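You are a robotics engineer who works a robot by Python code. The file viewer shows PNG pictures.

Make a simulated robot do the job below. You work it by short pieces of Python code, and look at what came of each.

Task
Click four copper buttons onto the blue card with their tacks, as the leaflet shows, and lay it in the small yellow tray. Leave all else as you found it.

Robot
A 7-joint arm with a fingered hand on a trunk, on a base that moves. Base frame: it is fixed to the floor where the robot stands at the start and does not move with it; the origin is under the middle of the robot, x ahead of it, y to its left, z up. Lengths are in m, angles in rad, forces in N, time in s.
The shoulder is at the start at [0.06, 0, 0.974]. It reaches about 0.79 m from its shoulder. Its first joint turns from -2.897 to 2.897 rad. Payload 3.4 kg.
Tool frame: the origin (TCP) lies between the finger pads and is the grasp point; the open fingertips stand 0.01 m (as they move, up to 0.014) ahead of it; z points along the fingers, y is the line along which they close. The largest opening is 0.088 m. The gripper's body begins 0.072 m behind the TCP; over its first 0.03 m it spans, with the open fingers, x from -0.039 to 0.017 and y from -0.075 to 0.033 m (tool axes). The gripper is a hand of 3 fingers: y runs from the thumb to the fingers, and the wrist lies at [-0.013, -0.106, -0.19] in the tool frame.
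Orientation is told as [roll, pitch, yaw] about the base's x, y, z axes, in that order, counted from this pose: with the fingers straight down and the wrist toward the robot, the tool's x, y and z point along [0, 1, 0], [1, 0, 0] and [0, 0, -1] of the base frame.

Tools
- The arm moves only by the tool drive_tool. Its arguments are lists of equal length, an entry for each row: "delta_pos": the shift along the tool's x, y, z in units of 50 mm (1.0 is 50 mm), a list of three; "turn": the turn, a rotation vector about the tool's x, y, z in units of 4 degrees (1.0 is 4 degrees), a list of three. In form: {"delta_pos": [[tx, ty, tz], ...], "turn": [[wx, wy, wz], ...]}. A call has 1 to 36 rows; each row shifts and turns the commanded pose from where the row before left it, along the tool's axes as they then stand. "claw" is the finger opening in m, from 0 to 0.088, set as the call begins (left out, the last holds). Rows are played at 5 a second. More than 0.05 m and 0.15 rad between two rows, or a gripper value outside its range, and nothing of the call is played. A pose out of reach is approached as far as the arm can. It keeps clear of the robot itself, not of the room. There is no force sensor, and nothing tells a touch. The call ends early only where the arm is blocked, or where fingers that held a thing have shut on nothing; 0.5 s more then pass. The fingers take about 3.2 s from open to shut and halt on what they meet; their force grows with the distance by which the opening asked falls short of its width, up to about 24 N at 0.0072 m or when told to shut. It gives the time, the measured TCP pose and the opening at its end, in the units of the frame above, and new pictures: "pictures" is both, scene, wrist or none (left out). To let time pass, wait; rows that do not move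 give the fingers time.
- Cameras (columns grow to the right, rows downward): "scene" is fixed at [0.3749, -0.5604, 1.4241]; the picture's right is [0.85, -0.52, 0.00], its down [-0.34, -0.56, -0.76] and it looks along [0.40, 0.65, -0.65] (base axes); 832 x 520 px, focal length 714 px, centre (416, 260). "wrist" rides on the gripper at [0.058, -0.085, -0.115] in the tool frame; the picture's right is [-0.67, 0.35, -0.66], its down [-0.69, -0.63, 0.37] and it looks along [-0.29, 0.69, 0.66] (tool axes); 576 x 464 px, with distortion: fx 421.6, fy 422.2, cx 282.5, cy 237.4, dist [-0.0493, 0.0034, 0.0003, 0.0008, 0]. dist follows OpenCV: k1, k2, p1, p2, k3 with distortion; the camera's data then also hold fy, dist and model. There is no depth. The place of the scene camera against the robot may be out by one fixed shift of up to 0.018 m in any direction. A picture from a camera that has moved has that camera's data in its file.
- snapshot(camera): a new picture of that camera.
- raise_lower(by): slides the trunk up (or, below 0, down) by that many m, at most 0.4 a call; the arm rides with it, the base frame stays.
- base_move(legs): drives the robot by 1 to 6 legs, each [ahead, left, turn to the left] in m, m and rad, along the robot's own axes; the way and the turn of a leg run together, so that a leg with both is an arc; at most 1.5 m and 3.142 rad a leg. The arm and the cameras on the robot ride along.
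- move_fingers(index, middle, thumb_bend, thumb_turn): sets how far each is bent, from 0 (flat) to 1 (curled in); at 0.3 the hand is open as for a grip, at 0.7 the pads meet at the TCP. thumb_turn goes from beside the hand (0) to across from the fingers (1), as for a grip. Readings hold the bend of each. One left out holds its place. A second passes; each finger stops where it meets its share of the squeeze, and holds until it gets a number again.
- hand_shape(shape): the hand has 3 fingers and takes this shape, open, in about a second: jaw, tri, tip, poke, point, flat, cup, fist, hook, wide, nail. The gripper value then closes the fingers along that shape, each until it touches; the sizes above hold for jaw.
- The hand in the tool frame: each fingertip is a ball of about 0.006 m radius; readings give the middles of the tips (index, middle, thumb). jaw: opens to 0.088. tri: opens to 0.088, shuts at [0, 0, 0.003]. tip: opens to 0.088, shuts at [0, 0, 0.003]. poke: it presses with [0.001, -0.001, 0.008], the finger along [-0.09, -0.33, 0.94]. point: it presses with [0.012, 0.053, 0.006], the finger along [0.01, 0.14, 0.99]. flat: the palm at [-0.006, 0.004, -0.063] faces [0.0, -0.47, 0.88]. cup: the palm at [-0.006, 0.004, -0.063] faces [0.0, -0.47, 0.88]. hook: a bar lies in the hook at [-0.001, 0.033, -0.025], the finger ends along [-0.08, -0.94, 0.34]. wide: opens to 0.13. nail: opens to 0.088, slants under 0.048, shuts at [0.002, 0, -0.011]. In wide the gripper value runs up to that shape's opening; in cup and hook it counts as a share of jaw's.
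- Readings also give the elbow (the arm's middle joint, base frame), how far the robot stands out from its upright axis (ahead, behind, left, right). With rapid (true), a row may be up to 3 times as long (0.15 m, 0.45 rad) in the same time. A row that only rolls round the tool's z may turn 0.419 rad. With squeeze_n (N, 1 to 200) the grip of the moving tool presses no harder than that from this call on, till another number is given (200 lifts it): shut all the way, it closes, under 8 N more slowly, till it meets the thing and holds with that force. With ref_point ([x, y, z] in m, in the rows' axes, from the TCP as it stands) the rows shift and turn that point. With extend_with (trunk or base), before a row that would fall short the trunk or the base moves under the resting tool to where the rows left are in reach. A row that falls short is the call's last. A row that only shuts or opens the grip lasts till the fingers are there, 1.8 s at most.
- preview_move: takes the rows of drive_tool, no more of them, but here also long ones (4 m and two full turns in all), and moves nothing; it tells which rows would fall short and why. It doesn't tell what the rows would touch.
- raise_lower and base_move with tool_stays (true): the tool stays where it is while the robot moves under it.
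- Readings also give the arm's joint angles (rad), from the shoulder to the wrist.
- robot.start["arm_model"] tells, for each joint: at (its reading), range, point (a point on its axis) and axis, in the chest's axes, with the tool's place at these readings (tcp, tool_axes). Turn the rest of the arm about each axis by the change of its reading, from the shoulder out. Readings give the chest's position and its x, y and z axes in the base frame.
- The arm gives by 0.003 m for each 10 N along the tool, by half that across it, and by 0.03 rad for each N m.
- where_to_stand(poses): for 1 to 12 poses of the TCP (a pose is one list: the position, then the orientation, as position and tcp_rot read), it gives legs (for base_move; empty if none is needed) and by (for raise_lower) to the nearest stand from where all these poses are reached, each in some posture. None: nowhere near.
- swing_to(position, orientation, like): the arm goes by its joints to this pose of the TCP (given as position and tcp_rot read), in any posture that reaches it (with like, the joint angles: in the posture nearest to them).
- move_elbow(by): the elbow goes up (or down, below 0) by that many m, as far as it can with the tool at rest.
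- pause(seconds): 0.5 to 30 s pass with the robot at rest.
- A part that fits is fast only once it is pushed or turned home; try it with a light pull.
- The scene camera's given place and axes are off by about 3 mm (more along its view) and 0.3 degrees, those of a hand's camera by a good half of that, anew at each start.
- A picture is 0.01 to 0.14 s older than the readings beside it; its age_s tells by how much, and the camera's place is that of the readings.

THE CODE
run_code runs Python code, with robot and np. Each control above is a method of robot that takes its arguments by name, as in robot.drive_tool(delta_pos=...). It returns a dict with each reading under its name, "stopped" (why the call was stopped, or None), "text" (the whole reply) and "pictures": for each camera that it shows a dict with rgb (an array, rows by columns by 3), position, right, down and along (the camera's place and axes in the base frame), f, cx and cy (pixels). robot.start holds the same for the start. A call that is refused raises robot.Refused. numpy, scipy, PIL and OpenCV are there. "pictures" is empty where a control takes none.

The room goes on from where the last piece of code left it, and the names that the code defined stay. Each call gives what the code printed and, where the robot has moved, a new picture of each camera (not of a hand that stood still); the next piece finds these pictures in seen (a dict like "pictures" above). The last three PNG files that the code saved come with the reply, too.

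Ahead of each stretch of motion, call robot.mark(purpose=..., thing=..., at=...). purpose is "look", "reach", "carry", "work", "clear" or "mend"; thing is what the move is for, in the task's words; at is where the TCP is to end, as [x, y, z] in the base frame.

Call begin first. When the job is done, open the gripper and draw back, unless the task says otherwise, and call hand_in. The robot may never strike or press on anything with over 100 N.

Request:
begin()

```text
The code runs in /workdir/runs/start0.
time_s: 0.0
position: [0.3964, -0.0941, 0.9258]
tcp_rot: [0.0, -0.001, 0.0]
opening: 0.0875
shape: jaw
bend: [0.3, 0.3, 0.3, 0.97]
fingertips: [[0.0048, 0.0487, 0.0027], [-0.0084, 0.0502, 0.0032], [0.0003, -0.0505, 0.0013]]
joint angles: [0.354, -0.265, -0.072, 2.334, 0.482, 0.524, -0.782]
elbow: [0.0265, 0.0106, 1.2352]
trunk travel left (down, up): [-0.447, 0.143]
robot x, y, heading: [0.0007, -0.0012, -0.001]
stands out: [0.46, 0.245, 0.238, 0.237]
chest position: [0.0, 0.0021, 0.9746]
chest axes: [[1.0, 0.0, 0.0006], [0.0, 1.0, -0.0004], [-0.0006, 0.0004, 1.0]]
at 0 s; pictures: scene, wrist
```

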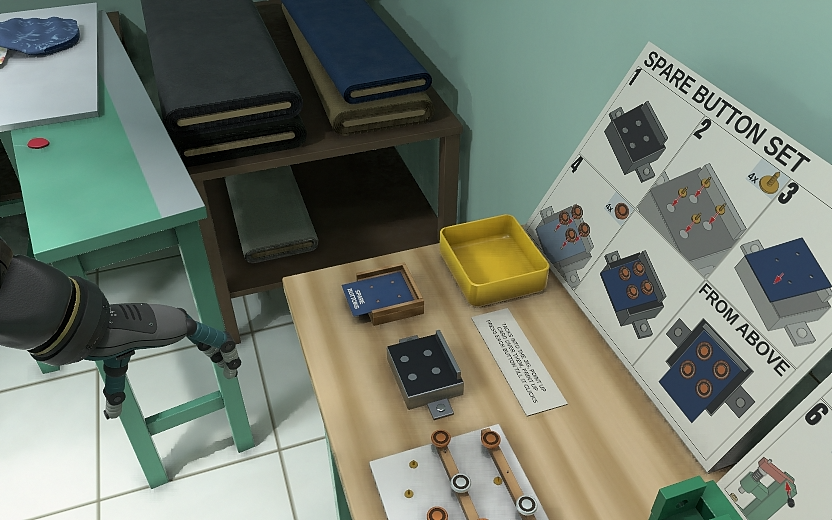

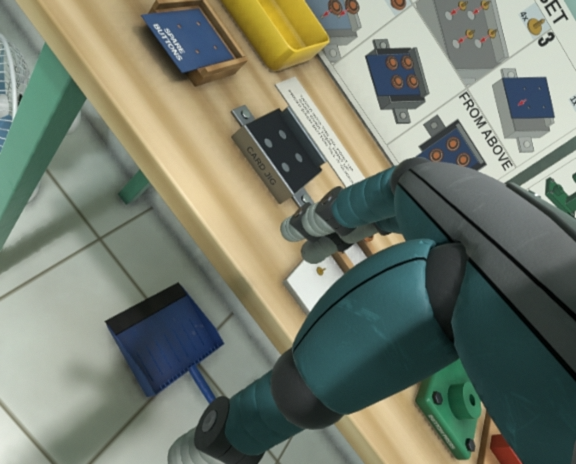

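```python
from PIL import Image
import cv2
print(robot.start.keys())
print(robot.start['arm_model'])
S=robot.start['pictures']['scene'];W=robot.start['pictures']['wrist']
print({k:v for k,v in S.items() if k!='rgb'});print({k:v for k,v in W.items() if k!='rgb'})
def crop(p,box,s,name):
    im=Image.fromarray(p['rgb'] if isinstance(p,dict) else p).crop(box)
    im=im.resize((int(im.width*s),int(im.height*s)),Image.LANCZOS);im.save(name)
crop(S,(520,30,832,480),3,'a.png')
crop(S,(320,200,600,520),4,'b.png')
crop(W,(120,0,576,330),3,'c.png')
```

```text
dict_keys(['stopped', 'text', 'time_s', 'position', 'tcp_rot', 'opening', 'shape', 'bend', 'fingertips', 'joint angles', 'elbow', 'trunk travel left (down, up)', 'robot x, y, heading', 'stands out', 'chest position', 'chest axes', 'pictures', 'arm_model'])
{'at': [0.3543, -0.26477, -0.07156, 2.33263, 0.48206, 0.52447, -0.78156], 'range': [[-2.86234, 2.86234], [-1.46608, 2.05949], [-2.56563, 2.56563], [0.03491, 2.56563], [-2.86234, 2.86234], [-2.00713, 2.00713], [-3.00197, 3.00197]], 'point': [[0.0605, -0.0004, -0.1532], [0.0606, -0.0004, 0.0003], [0.0415, 0.0066, 0.0757], [0.027, 0.0094, 0.2606], [0.1216, -0.0329, 0.2431], [0.2915, -0.1074, 0.1422], [0.3336, -0.1074, 0.0862]], 'axis': [[-0.0006, 0.0004, -1.0], [0.3469, 0.9379, 0.0002], [-0.2448, 0.0904, 0.9653], [0.4108, 0.9115, 0.0188], [0.8044, -0.3527, -0.478], [0.5629, 0.7096, 0.4238], [0.6013, 0.0002, -0.799]], 'slides': [False, False, False, False, False, False, False], 'tcp': [0.3973, -0.0947, -0.0477], 'tool_axes': [[0.0001, 1.0, 0.0003], [1.0, -0.0001, -0.0007], [-0.0007, 0.0003, -1.0]]}
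{'position': array([ 0.3749, -0.5604,  1.4241]), 'right': array([ 0.8538, -0.5207,  0.    ]), 'down': array([-0.3388, -0.5556, -0.7593]), 'along': array([ 0.3953,  0.6483, -0.6507]), 'f': 714.3, 'cx': 416.0, 'cy': 260.0, 'age_s': 0.092}
{'position': array([ 0.3109, -0.0347,  1.0424]), 'right': array([ 0.3475, -0.6701,  0.6559]), 'down': array([-0.6296, -0.6852, -0.3663]), 'along': array([ 0.6948, -0.2857, -0.6599]), 'f': 421.6, 'cx': 282.5, 'cy': 237.4, 'fy': 422.2, 'dist': array([-0.0493,  0.0034,  0.0003,  0.0008,  0.    ]), 'model': 'radial', 'age_s': 0.083}
at 0 s; pictures: a.png, b.png, c.png
```

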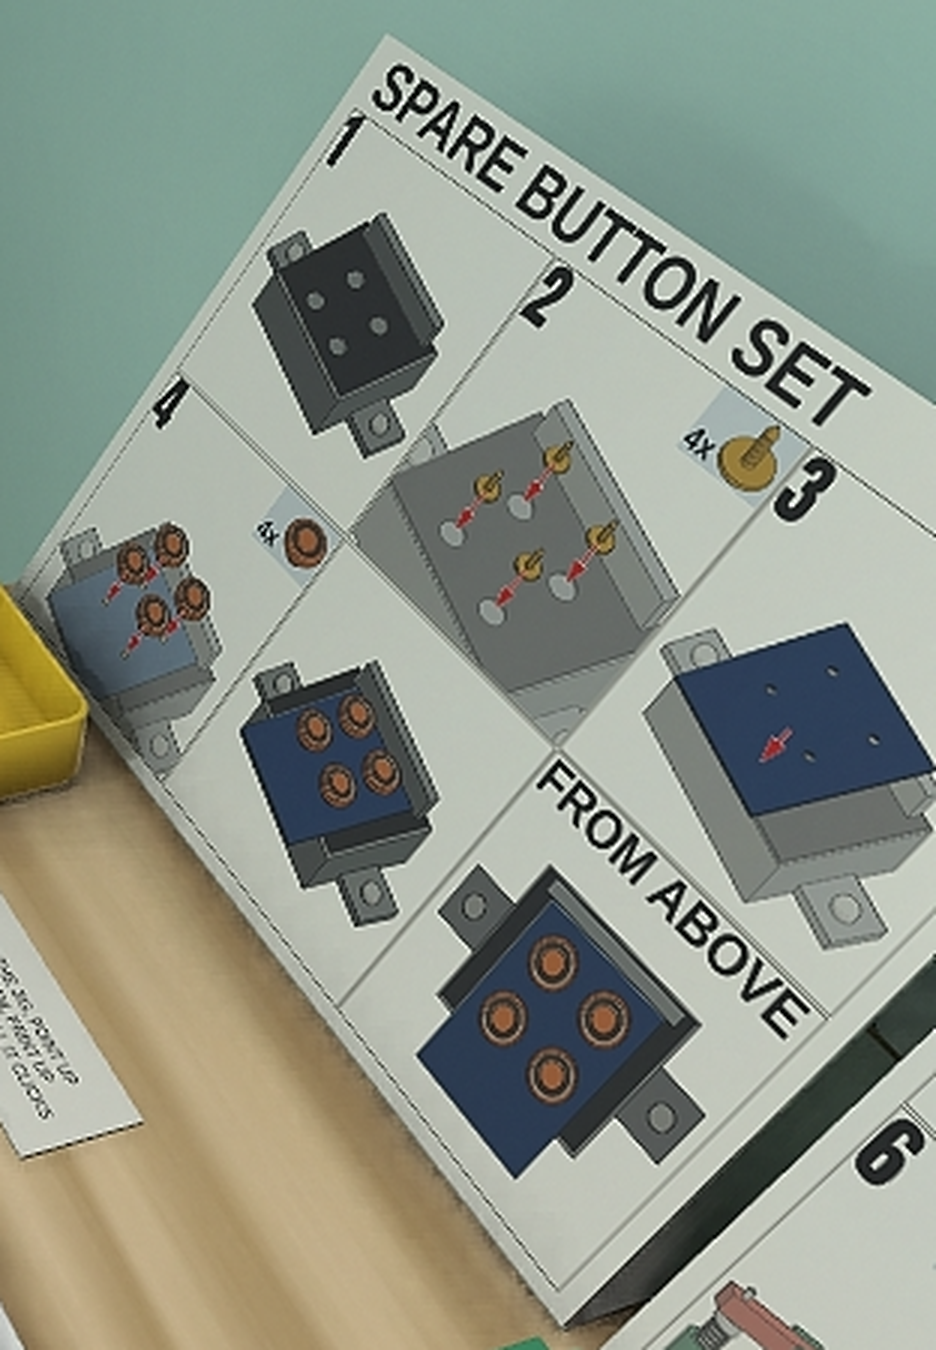

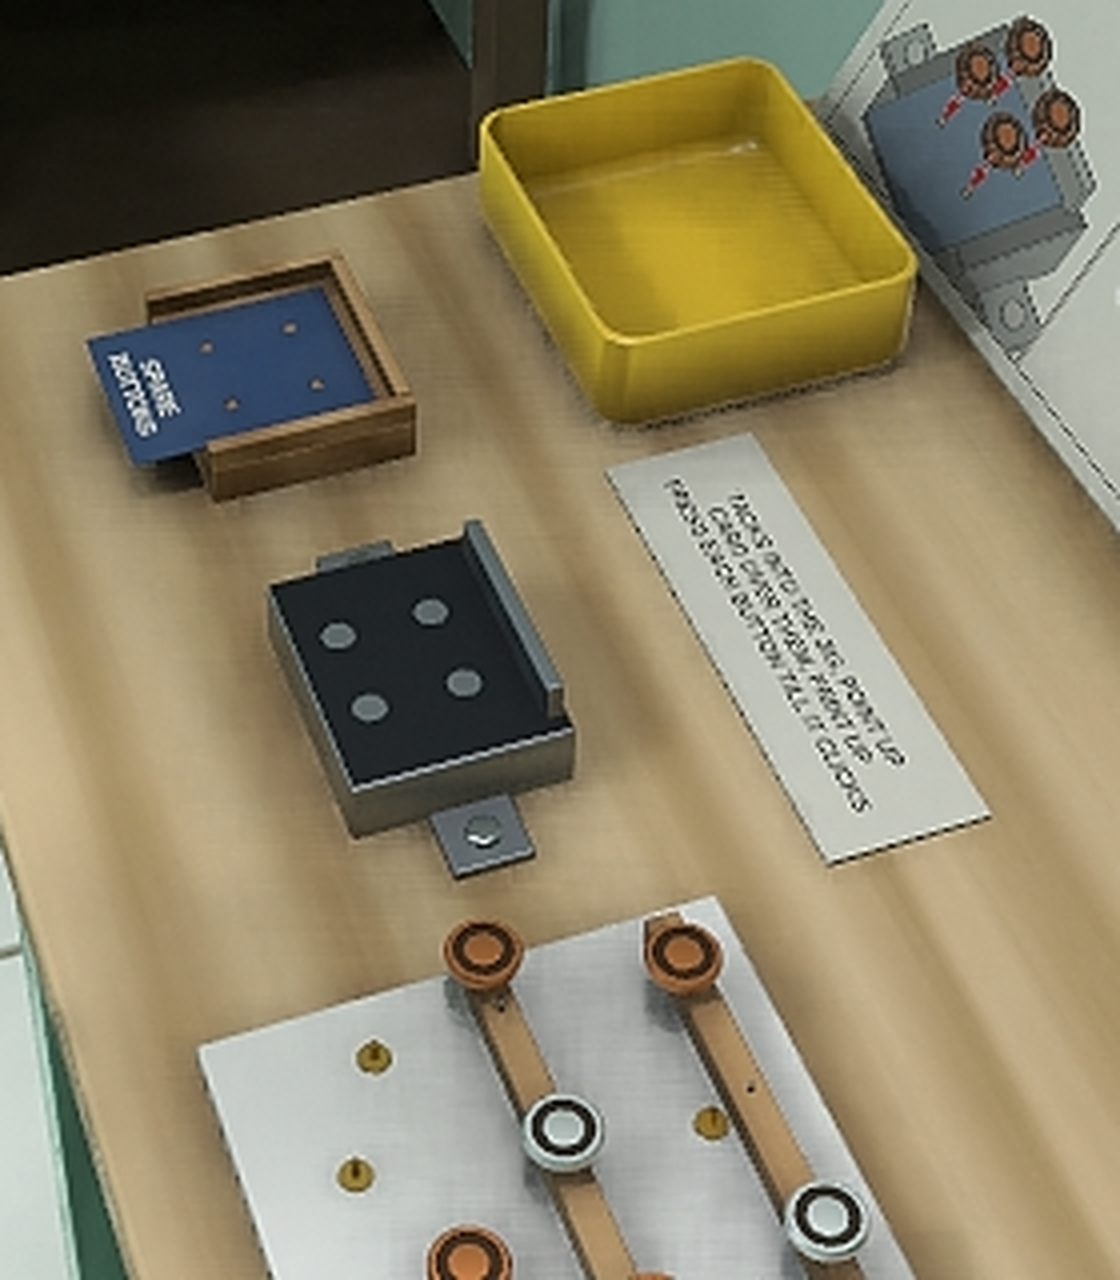

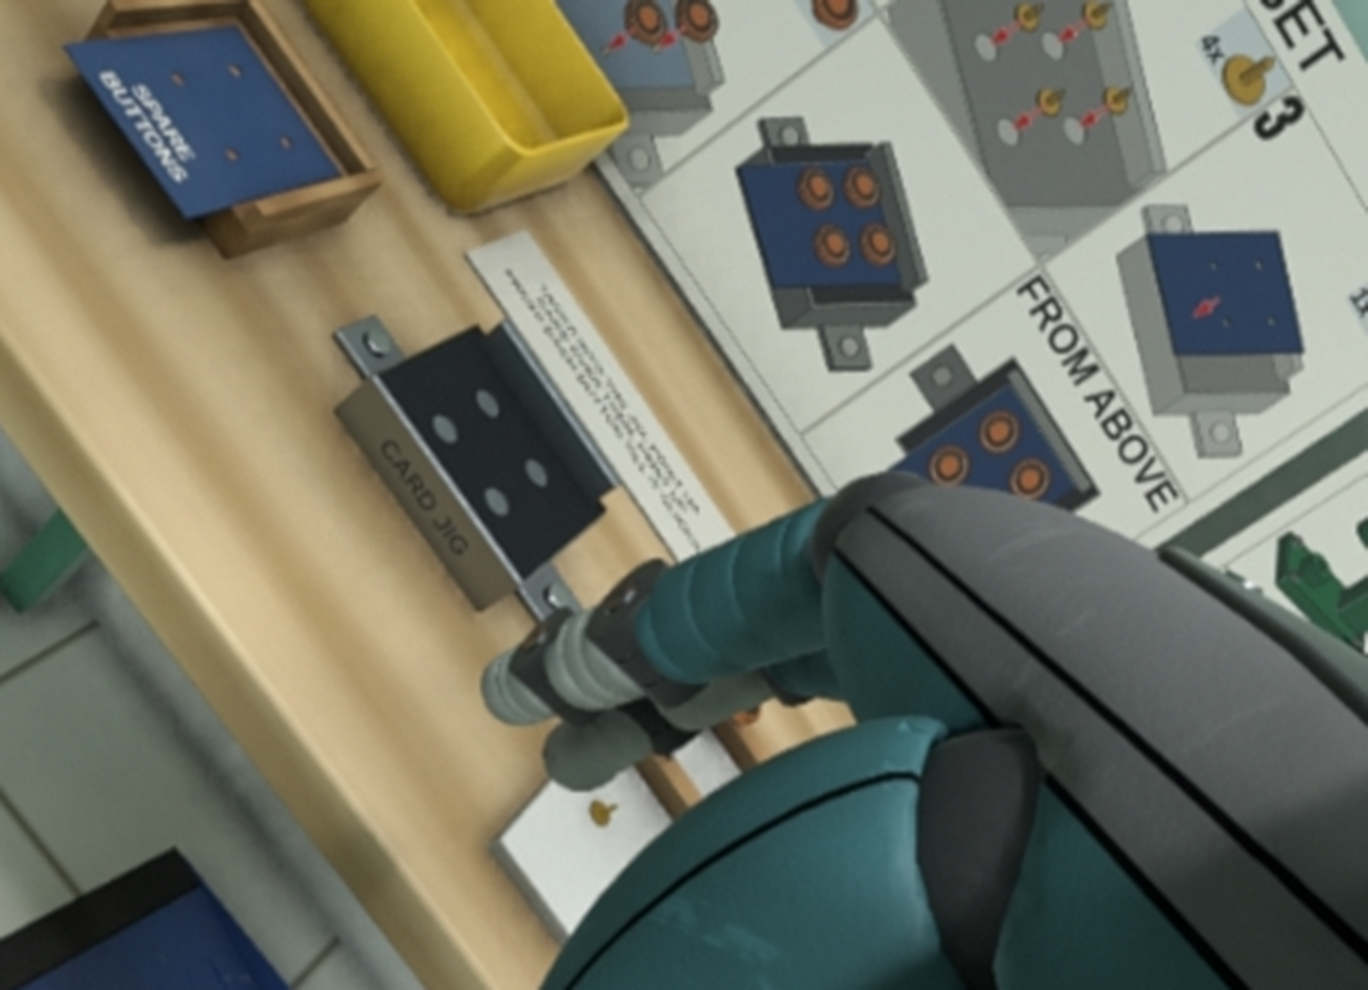

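```python
from scipy.spatial.transform import Rotation as Rot
np.set_printoptions(precision=4,suppress=True,linewidth=150)
def camR(p): return np.array([p['right'],p['down'],p['along']]).T
def Kmat(p): return np.array([[p['f'],0,p['cx']],[0,p.get('fy',p['f']),p['cy']],[0,0,1.]])
def dist(p): return np.array(p.get('dist',np.zeros(5)),float)
def ray(p,uv):
    n=cv2.undistortPoints(np.array([[uv]],float),Kmat(p),dist(p))[0,0]
    d=camR(p)@np.array([n[0],n[1],1]);return np.array(p['position'],float),d/np.linalg.norm(d)
def onz(p,uv,z):
    o,d=ray(p,uv);return o+d*(z-o[2])/d[2]
def proj(p,X):
    X=np.atleast_2d(np.array(X,float));c=(X-p['position'])@np.linalg.inv(camR(p)).T
    uv,_=cv2.projectPoints(c,np.zeros(3),np.zeros(3),Kmat(p),dist(p));return uv[:,0].squeeze()
def tri(obs):
    A=np.zeros((3,3));b=np.zeros(3)
    rs=[ray(p,uv) for p,uv in obs]
    for o,d in rs:
        M=np.eye(3)-np.outer(d,d);A+=M;b+=M@o
    X=np.linalg.solve(A,b)
    return X,[round(float(np.linalg.norm(np.cross(X-o,d))),4) for o,d in rs]
sb=lambda x,y:(320+x/4-.5,200+y/4-.5)
wc=lambda x,y:(120+x/3-.5,y/3-.5)
prs={'h_nl':((338,635),(445,429)),'h_fl':((430,611),(487,403)),'h_nr':((369,707),(497,501)),'h_fr':((464,682),(536,472)),
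'card_nl':((86,342),(66,47)),'card_nr':((135,465),(187,217)),'ch_nl':((207,347),(178,79)),'ch_fl':((290,328),(236,71)),'ch_nr':((232,404),(231,155)),'ch_fr':((317,384),(286,143)),
'tack':((374,1058),(600,814)),'board':((198,1048),(497,843)),'note_nl':((607,472),(467,253)),'note_fl':((750,433),(526,231)),'jigbase':((355,838),(479,609)),'bolt':((483,828),(553,597))}
for k,(a,b) in prs.items(): print(k,*tri([(S,sb(*a)),(W,wc(*b))]))
crop(S,(360,410,560,520),7,'a.png')
crop(S,(630,380,832,520),6,'b.png')
crop(W,(400,150,576,464),4,'c.png')
```

```text
h_nl [ 0.6521 -0.0785  0.7955] [0.0014, 0.0014]
h_fl [ 0.68   -0.0844  0.7955] [0.0012, 0.0012]
h_nr [ 0.6456 -0.1067  0.7961] [0.0013, 0.0013]
h_fr [ 0.6738 -0.1126  0.7958] [0.0012, 0.0012]
card_nl [0.6507 0.0813 0.7876] [0.0005, 0.0005]
card_nr [0.6377 0.0219 0.7877] [0.0008, 0.0008]
ch_nl [0.6834 0.0583 0.7875] [0.0007, 0.0007]
ch_fl [0.7109 0.0516 0.7881] [0.0007, 0.0007]
ch_nr [0.6771 0.0301 0.7875] [0.001, 0.001]
ch_fr [0.7048 0.0236 0.7881] [0.0009, 0.0009]
tack [ 0.5911 -0.1984  0.7829] [0.002, 0.002]
board [ 0.5539 -0.1706  0.7797] [0.0027, 0.0027]
note_nl [ 0.7713 -0.046   0.7736] [0.0003, 0.0003]
note_fl [ 0.8199 -0.0569  0.7745] [0.0009, 0.0009]
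jigbase [ 0.6273 -0.129   0.7738] [0.0012, 0.0012]
bolt [ 0.6572 -0.1485  0.7782] [0.0021, 0.0021]
at 0 s; pictures: a.png, b.png, c.png
```

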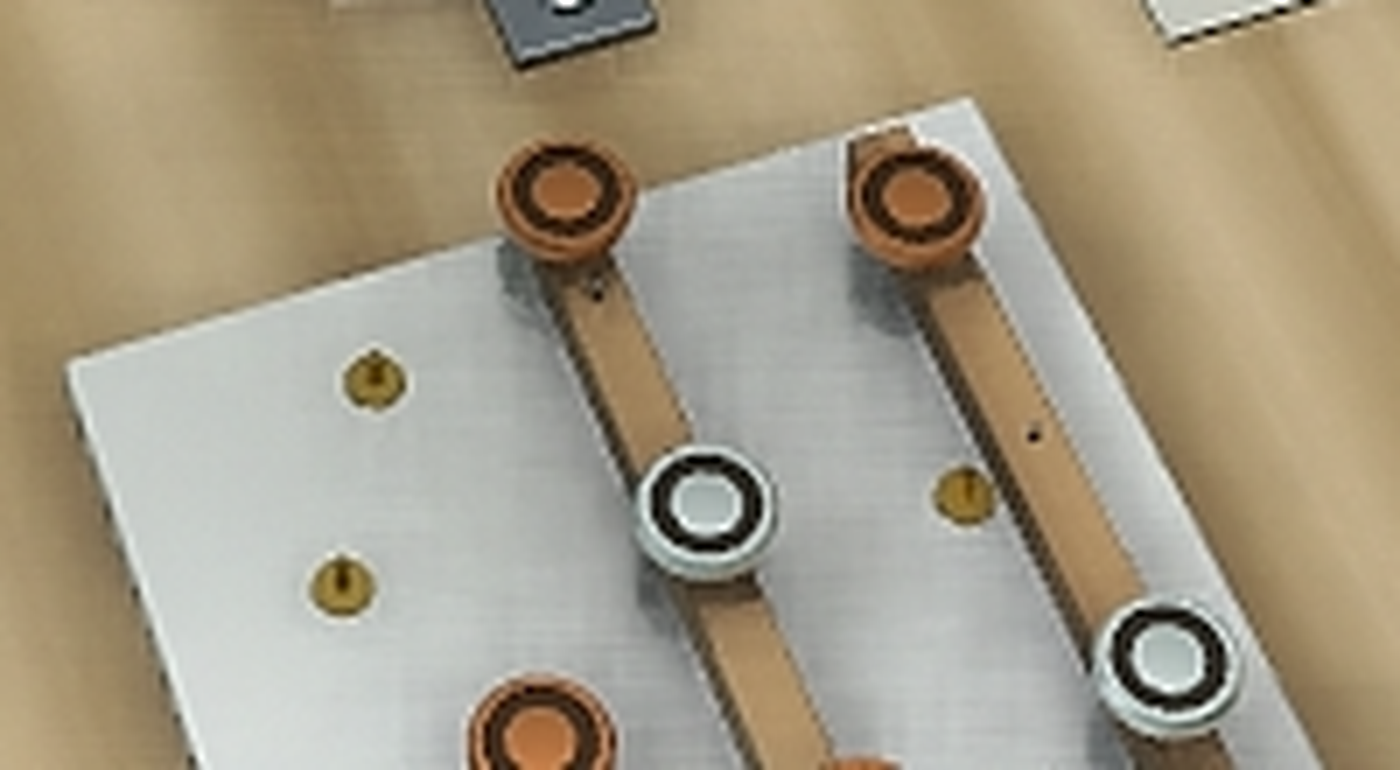

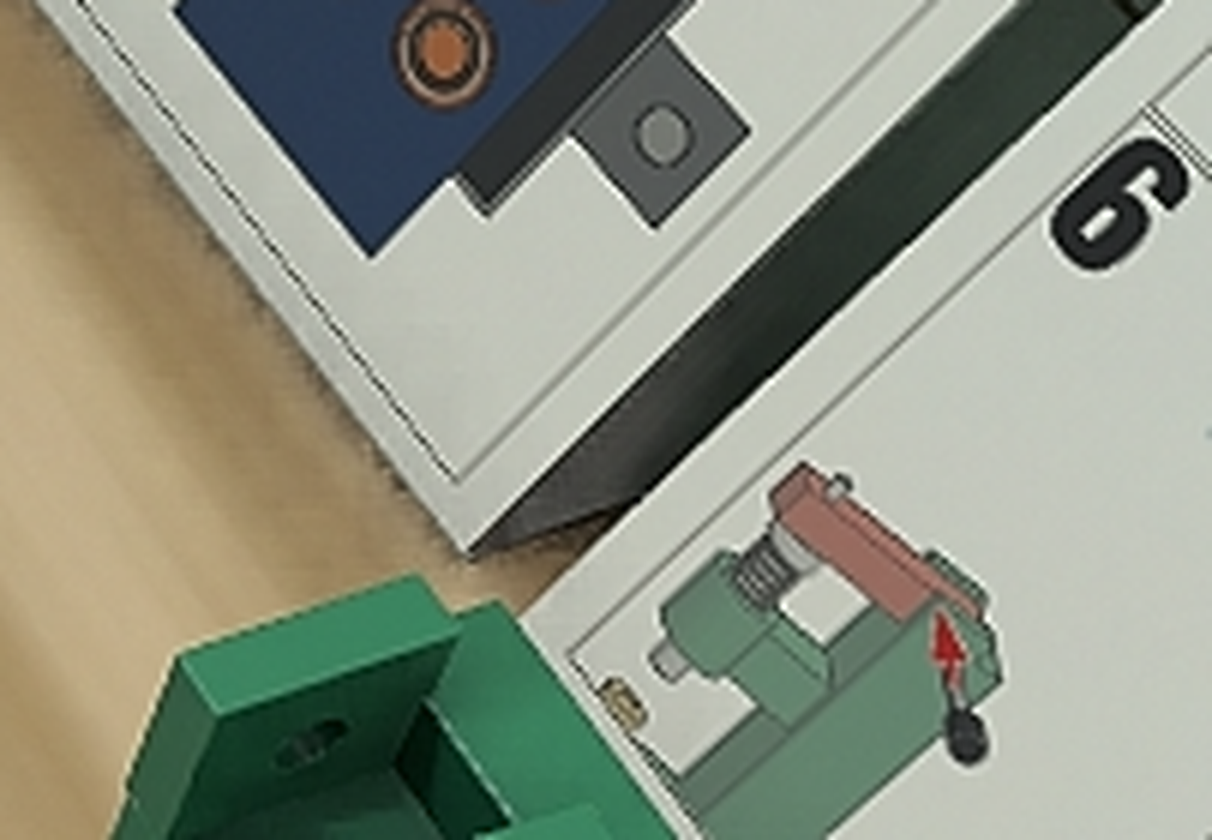

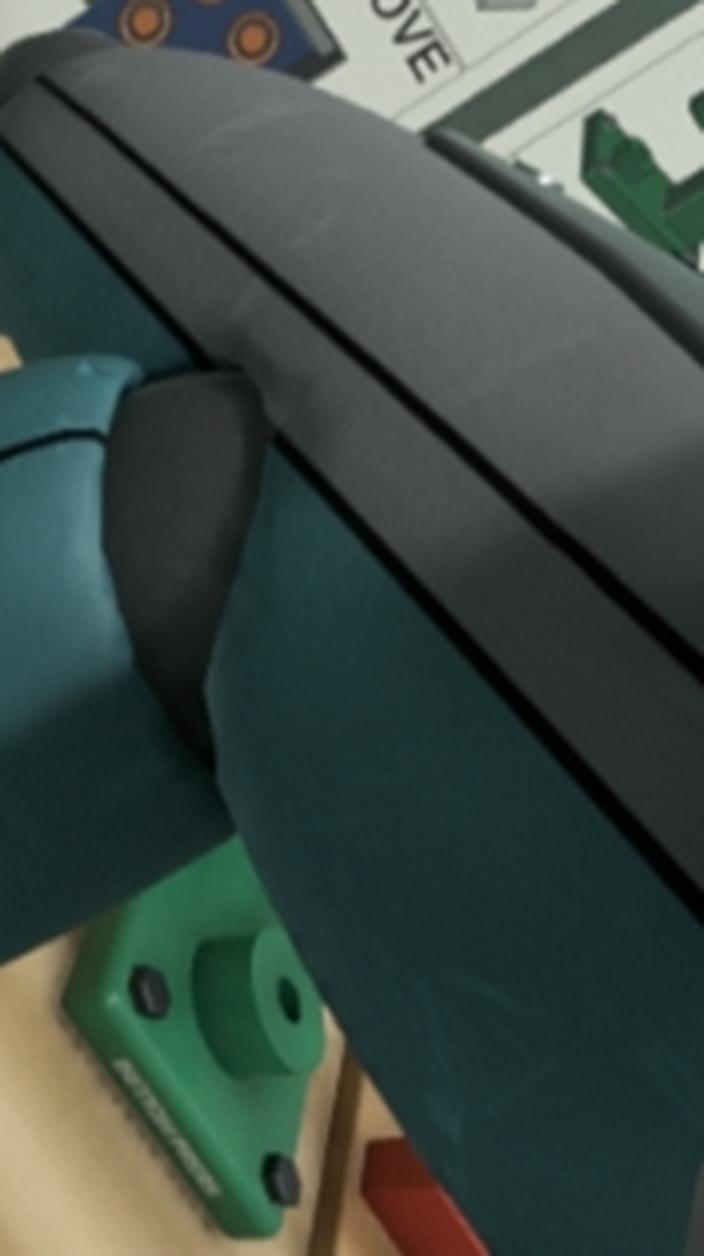

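```python
for uv in [(106,320),(180,283),(223,340),(148,397),(195,368),(212,402)]: print('dustpan',uv,onz(W,uv,0.0),onz(W,uv,0.03))
for uv in [(283,278),(325,425),(351,519)]: print('edge',onz(S,uv,0.774))
for uv in [(0,250),(125,203)]: print('leg',onz(W,uv,0.0))
for n,uv in dict(nl=(483,118),fl=(755,58),fr=(915,268),nr=(615,345)).items(): print('tray',n,[onz(S,sb(*uv),z) for z in (0.805,0.81)])
print(tri([(S,sb(615,345)),(W,wc(522,152))]),tri([(S,sb(915,268)),(W,wc(626,118))]),onz(S,sb(615,420),0.774))
for n,uv in dict(jnl=(270,586),jnr=(353,790),jfr=(574,728),).items(): print(n,onz(S,sb(*uv),0.7965))
print('fence',tri([(S,sb(551,686)),(W,wc(618,482))]),tri([(S,sb(466,523)),(W,wc(500,325))]))
print('holder',tri([(S,sb(209,450)),(W,wc(243,222))]),tri([(S,sb(415,400)),(W,wc(381,180))]))
for uv in [(416,400),(455,458),(472,400)]: print('press',onz(W,uv,0.79))
crop(W,(0,180,300,464),4,'a.png')
crop(S,(0,200,400,520),3,'b.png')
crop(S,(330,250,490,430),7,'c.png')
```

```text
dustpan (106, 320) [ 0.7475 -0.1765  0.    ] [ 0.7349 -0.1724  0.03  ]
dustpan (180, 283) [ 0.9677 -0.2728  0.    ] [ 0.9488 -0.266   0.03  ]
dustpan (223, 340) [ 0.9198 -0.4776  0.    ] [ 0.9022 -0.4649  0.03  ]
dustpan (148, 397) [ 0.6626 -0.3759  0.    ] [ 0.6525 -0.3661  0.03  ]
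dustpan (195, 368) [ 0.7983 -0.4454  0.    ] [ 0.7843 -0.4336  0.03  ]
dustpan (212, 402) [ 0.7536 -0.5384  0.    ] [ 0.7408 -0.5239  0.03  ]
edge [0.596  0.1493 0.774 ]
edge [ 0.5388 -0.099   0.774 ]
edge [ 0.5116 -0.2134  0.774 ]
leg [0.7171 0.1081 0.    ]
leg [ 1.0428 -0.0073  0.    ]
tray nl [array([0.8149, 0.0958, 0.805 ]), array([0.8113, 0.0905, 0.81  ])]
tray fl [array([0.9174, 0.0742, 0.805 ]), array([0.9131, 0.069 , 0.81  ])]
tray fr [array([ 0.893 , -0.0456,  0.805 ]), array([ 0.8888, -0.0497,  0.81  ])]
tray nr [array([ 0.7871, -0.0249,  0.805 ]), array([ 0.7838, -0.0292,  0.81  ])]
(array([ 0.781 , -0.0329,  0.8142]), [0.0, 0.0]) (array([ 0.8861, -0.0526,  0.8125]), [0.0007, 0.0007]) [ 0.7871 -0.0277  0.774 ]
jnl [ 0.6454 -0.0508  0.7965]
jnr [ 0.6275 -0.1287  0.7965]
jfr [ 0.6919 -0.1423  0.7965]
fence (array([ 0.6876, -0.1358,  0.8092]), [0.001, 0.001]) (array([ 0.7022, -0.069 ,  0.8064]), [0.0015, 0.0015])
holder (array([0.6588, 0.0125, 0.7885]), [0.0029, 0.0029]) (array([ 0.7237, -0.0059,  0.7953]), [0.0011, 0.0011])
press [ 0.5497 -0.3614  0.79  ]
press [ 0.5297 -0.4388  0.79  ]
press [ 0.6151 -0.4656  0.79  ]
at 0 s; pictures: a.png, b.png, c.png
```

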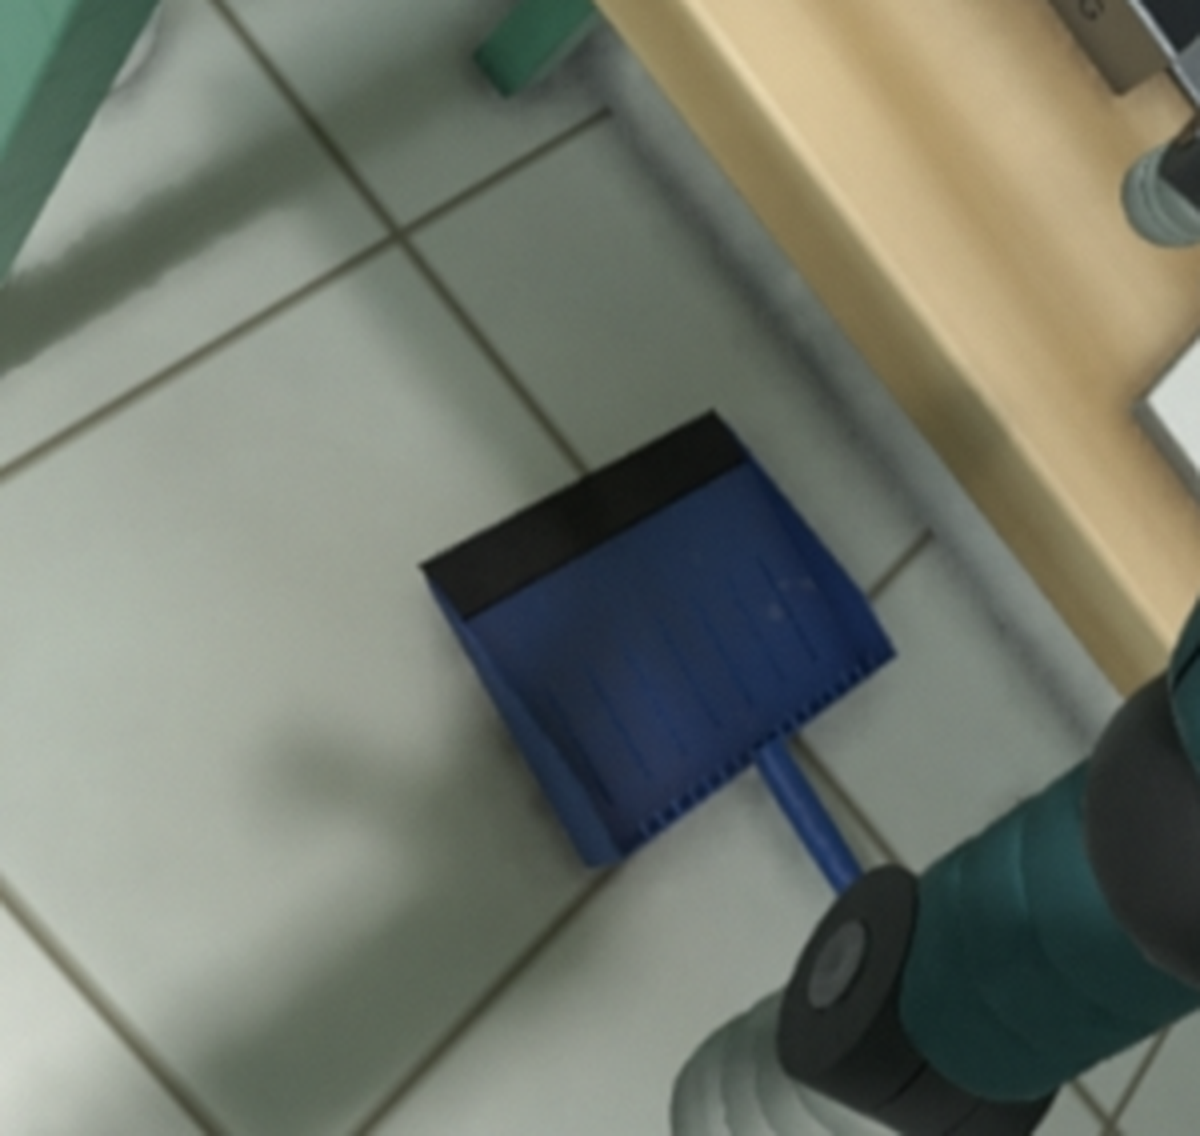

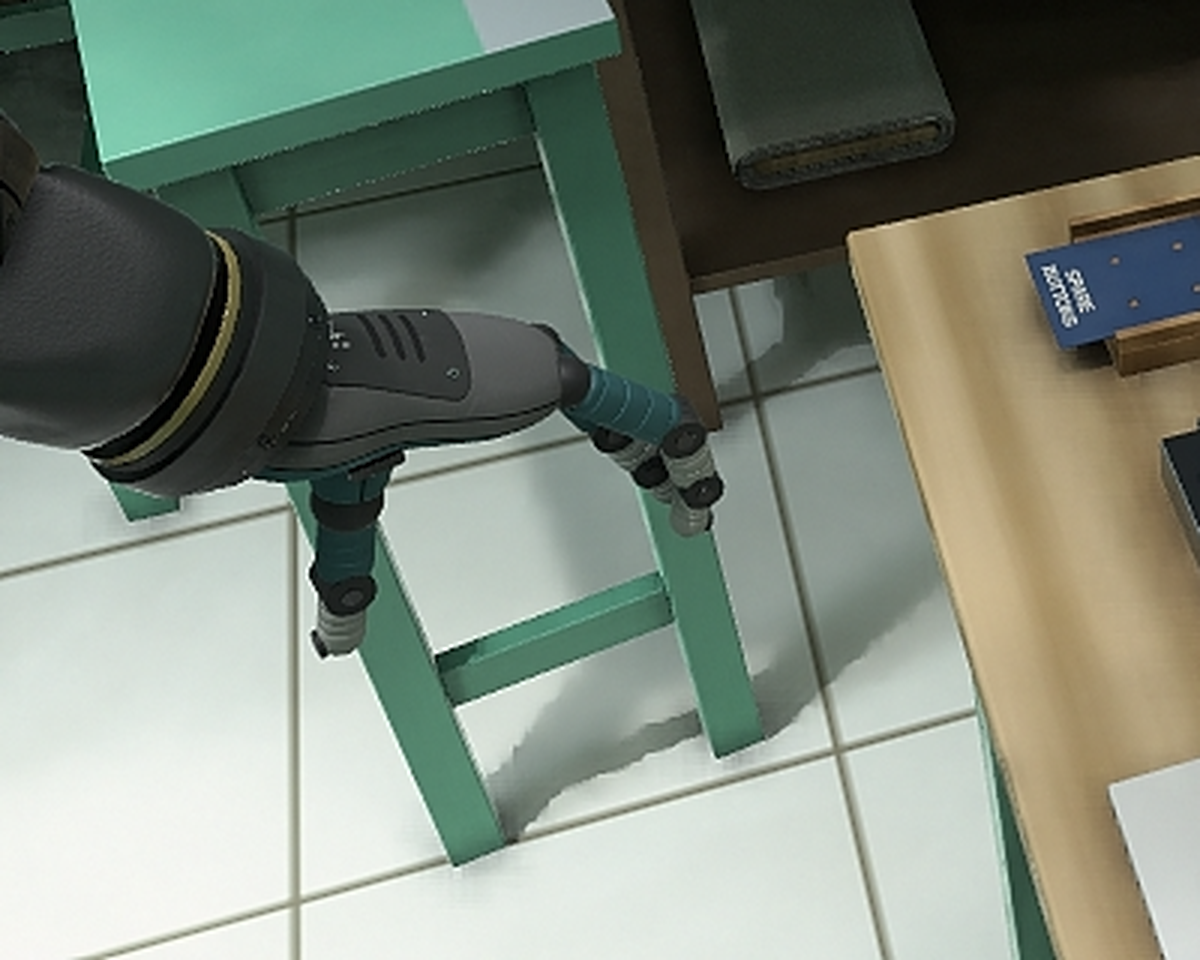

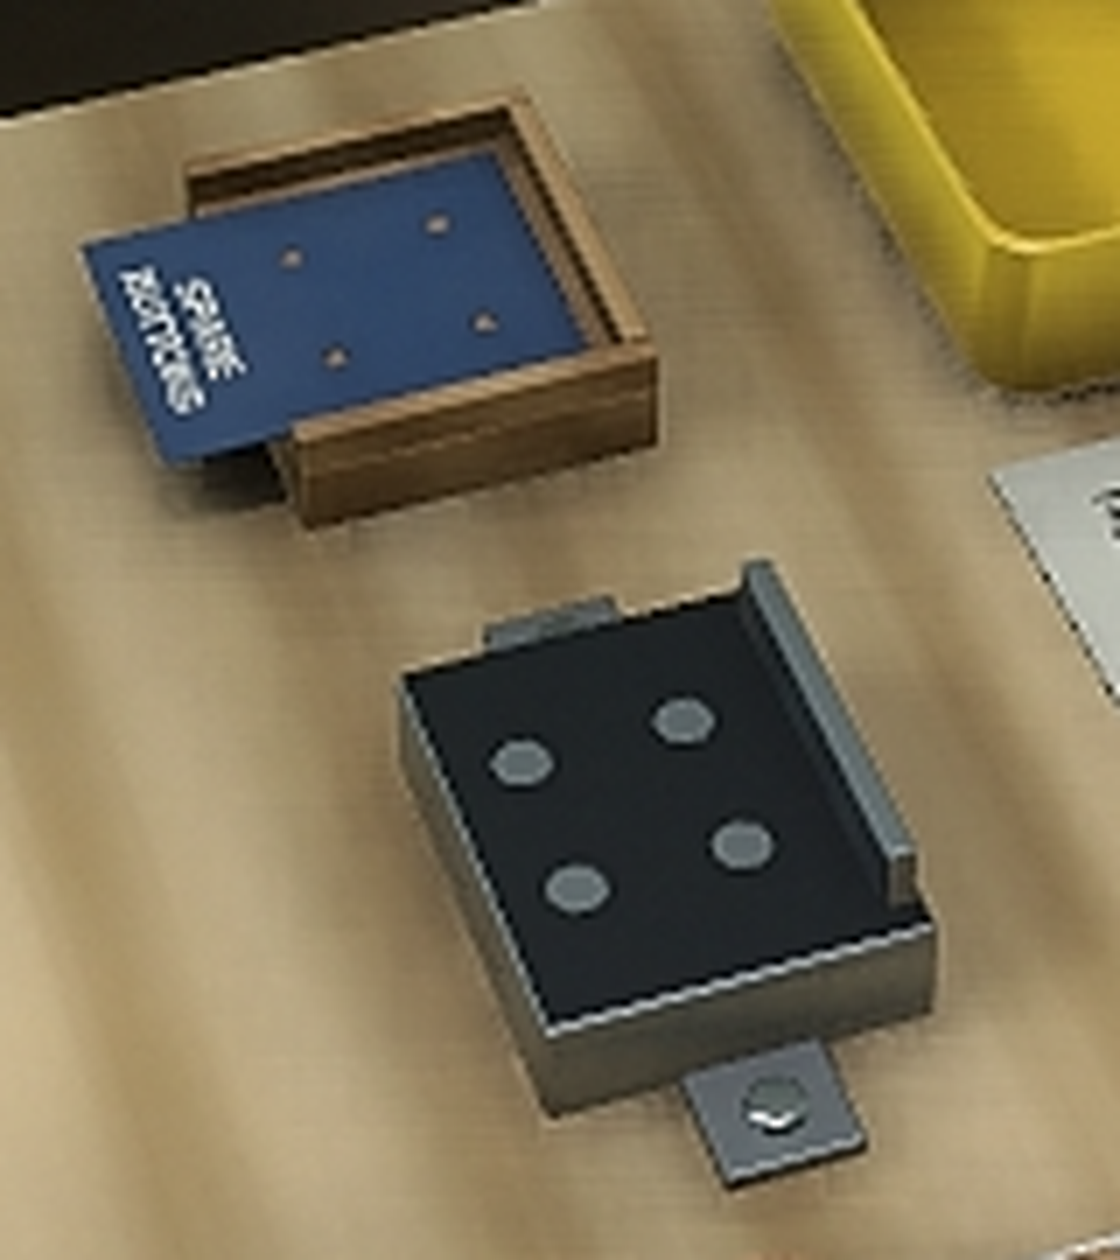

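```python
from scipy.optimize import least_squares
R0=np.array([[0,1,0],[1,0,0],[0,0,-1.]]).T
def Rof(rpy): return Rot.from_euler('xyz',rpy).as_matrix()@R0
def rpyof(R): return Rot.from_matrix(R@R0.T).as_euler('xyz')
AM=robot.start['arm_model'];q0=np.array(AM['at']);rng=np.array(AM['range'])
def fk(q):
    R=np.eye(3);t=np.zeros(3);pts=[]
    for i in range(7):
        a=np.array(AM['axis'][i]);a=a/np.linalg.norm(a);p=np.array(AM['point'][i])
        pts.append(R@p+t)
        Ri=Rot.from_rotvec(a*(q[i]-q0[i])).as_matrix();t=t+R@(p-Ri@p);R=R@Ri
    return R@np.array(AM['tcp'])+t,R@np.array(AM['tool_axes']).T,np.array(pts)
def ik(pos,R,base,qs=q0,cz=0.9746):
    Rb=Rot.from_euler('z',base[2]).as_matrix();pl=Rb.T@(np.array(pos)-[base[0],base[1],cz]);Rl=Rb.T@R
    def f(q):
        p,Rr,_=fk(q);return np.r_[(p-pl)*5,Rot.from_matrix(Rr@Rl.T).as_rotvec(),0.003*(q-q0)]
    s=least_squares(f,qs,bounds=(rng[:,0],rng[:,1]));return s.x,np.linalg.norm(s.fun[:6])
d=np.radians
poses=[((0.59,-0.2,0.79),-13),((0.57,-0.3,0.79),-13),((0.66,-0.25,0.79),-103),((0.66,-0.25,0.79),77),((0.68,-0.085,0.805),-13),((0.68,-0.085,0.805),-58),((0.68,-0.085,0.805),-103),((0.68,-0.085,0.805),77),((0.655,0.05,0.79),-103),((0.655,0.05,0.79),77),((0.82,0.02,0.79),-103),((0.82,0.02,0.84),-103),((0.82,0.02,0.84),77),((0.84,0.02,0.84),-13),((0.84,0.02,0.84),-58)]
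for base in [(0.24,-0.02,-0.2)]:
    for p,y in poses:
        q,e=ik(p,Rof([0,0,d(y)]),base);print(p,y,q.round(2),round(e,4))
print(robot.where_to_stand(poses=[list(p)+[0,0,float(d(y))] for p,y in poses[:12]])['text'])
for z in (0.95,1.0,1.05):print(onz(S,(660,490),z),onz(S,(700,477),z))
```

```text
(0.59, -0.2, 0.79) -13 [ 0.34  0.09 -0.16  2.53  1.79  0.3  -2.18] 0.0001
(0.57, -0.3, 0.79) -13 [ 0.71  0.27 -0.09  2.28  1.37  0.46 -2.  ] 0.0001
(0.66, -0.25, 0.79) -103 [ 0.31  0.51  0.25  1.91  2.15 -0.98 -0.95] 0.0
(0.66, -0.25, 0.79) 77 [ 0.72  0.79  0.24  1.44  0.41  1.29 -2.25] 0.0
(0.68, -0.085, 0.805) -13 [-0.22  0.14 -0.17  2.39  0.82 -0.04 -0.74] 0.0001
(0.68, -0.085, 0.805) -58 [ 0.03  0.26  0.34  2.23  1.96 -0.72 -1.09] 0.0
(0.68, -0.085, 0.805) -103 [-0.01  0.51  0.38  1.87  2.31 -1.24 -0.71] 0.0
(0.68, -0.085, 0.805) 77 [ 0.5   0.53  0.34  1.84  0.57  0.99 -2.09] 0.0
(0.655, 0.05, 0.79) -103 [-1.25  0.7  -0.71  1.79 -0.09  1.18  2.23] 0.0
(0.655, 0.05, 0.79) 77 [ 0.34  0.43  0.51  2.11  0.72  0.69 -1.99] 0.0
(0.82, 0.02, 0.79) -103 [-0.26  1.21  0.59  0.77  2.08 -1.72 -0.83] 0.0001
(0.82, 0.02, 0.84) -103 [-0.27  1.14  0.61  0.73  2.09 -1.8  -0.89] 0.0001
(0.82, 0.02, 0.84) 77 [ 0.1   0.85  0.32  1.17  0.45  1.1  -1.63] 0.0
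(0.84, 0.02, 0.84) -13 [-0.81  0.63 -0.6   1.63  0.23  0.37  0.24] 0.0001
(0.84, 0.02, 0.84) -58 [-0.14  0.81  0.52  1.31  2.03 -1.19 -1.34] 0.0001
legs: [[0.3, 0.0, 0.0]]
by: 0.1
[ 0.6809 -0.406   0.95  ] [ 0.7148 -0.4138  0.95  ]
[ 0.6487 -0.4223  1.    ] [ 0.6789 -0.4293  1.    ]
[ 0.6164 -0.4386  1.05  ] [ 0.6431 -0.4447  1.05  ]
at 0 s; pictures: scene, wrist
```

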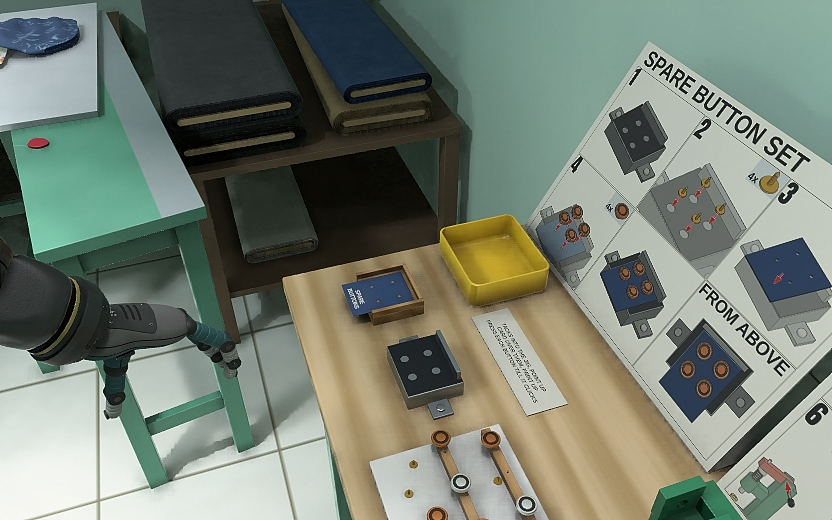

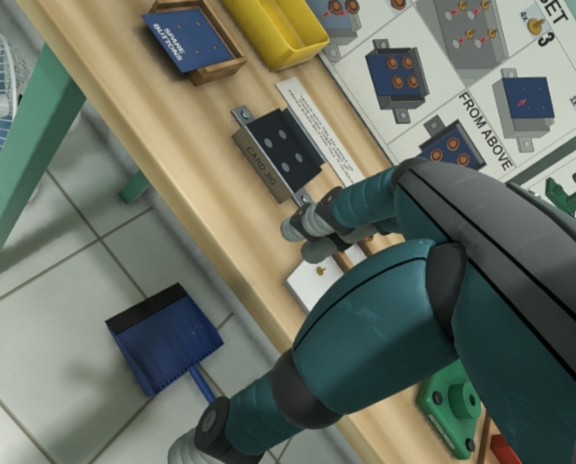

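```python
robot.mark(purpose='reach',thing='tack',at=[0.597,-0.194,0.926])
r=robot.base_move(legs=[[0.23,0,-0.2]]);print(r['text'])
```

```text
time_s: 2.0
position: [0.601, -0.1923, 0.9273]
tcp_rot: [-0.002, -0.004, -0.194]
opening: 0.0876
shape: jaw
bend: [0.3, 0.3, 0.3, 0.97]
fingertips: [[0.0048, 0.0487, 0.0027], [-0.0084, 0.0502, 0.0032], [0.0003, -0.0505, 0.0013]]
joint angles: [0.354, -0.264, -0.072, 2.332, 0.483, 0.524, -0.782]
elbow: [0.2568, -0.0166, 1.2373]
trunk travel left (down, up): [-0.447, 0.143]
robot x, y, heading: [0.2305, -0.0219, -0.197]
stands out: [0.46, 0.26, 0.254, 0.261]
chest position: [0.2299, -0.0218, 0.9745]
chest axes: [[0.981, -0.1942, 0.0005], [0.1942, 0.981, -0.0004], [-0.0004, 0.0005, 1.0]]
at 2 s; pictures: scene, wrist
```

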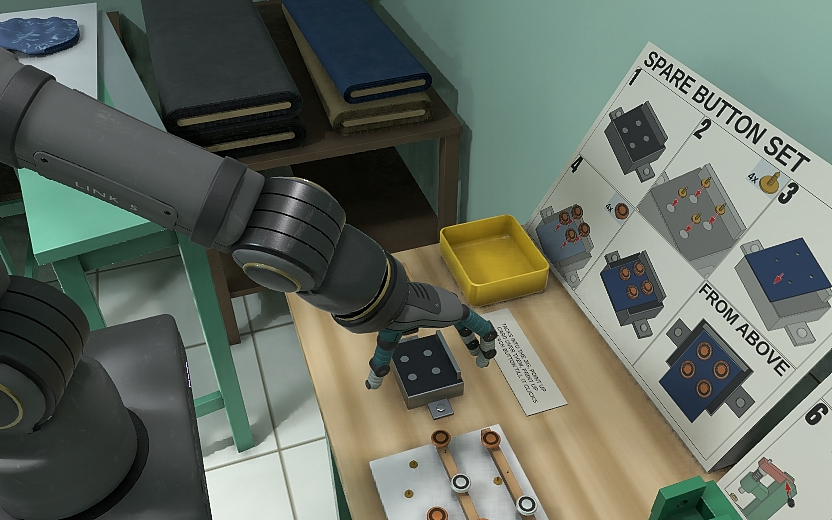

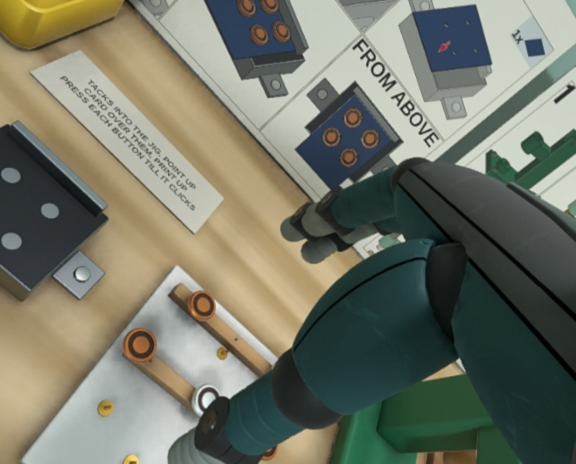

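```python
W1=seen['wrist'];S1=seen['scene'];r1=r
crop(W1,(80,260,290,464),6,'a.png')
crop(W1,(0,110,130,310),7,'b.png')
crop(S1,(340,290,520,410),7,'c.png')
print({k:v for k,v in W1.items() if k!='rgb'})
print(r['position'],r['tcp_rot'])
```

```text
{'position': array([ 0.5288, -0.1186,  1.0414]), 'right': array([ 0.2113, -0.7232,  0.6575]), 'down': array([-0.7489, -0.552 , -0.3665]), 'along': array([ 0.628 , -0.415 , -0.6584]), 'f': 421.6, 'cx': 282.5, 'cy': 237.4, 'fy': 422.2, 'dist': array([-0.0493,  0.0034,  0.0003,  0.0008,  0.    ]), 'model': 'radial', 'age_s': 0.105}
[0.601, -0.1923, 0.9273] [-0.002, -0.004, -0.194]
at 2 s; pictures: a.png, b.png, c.png
```

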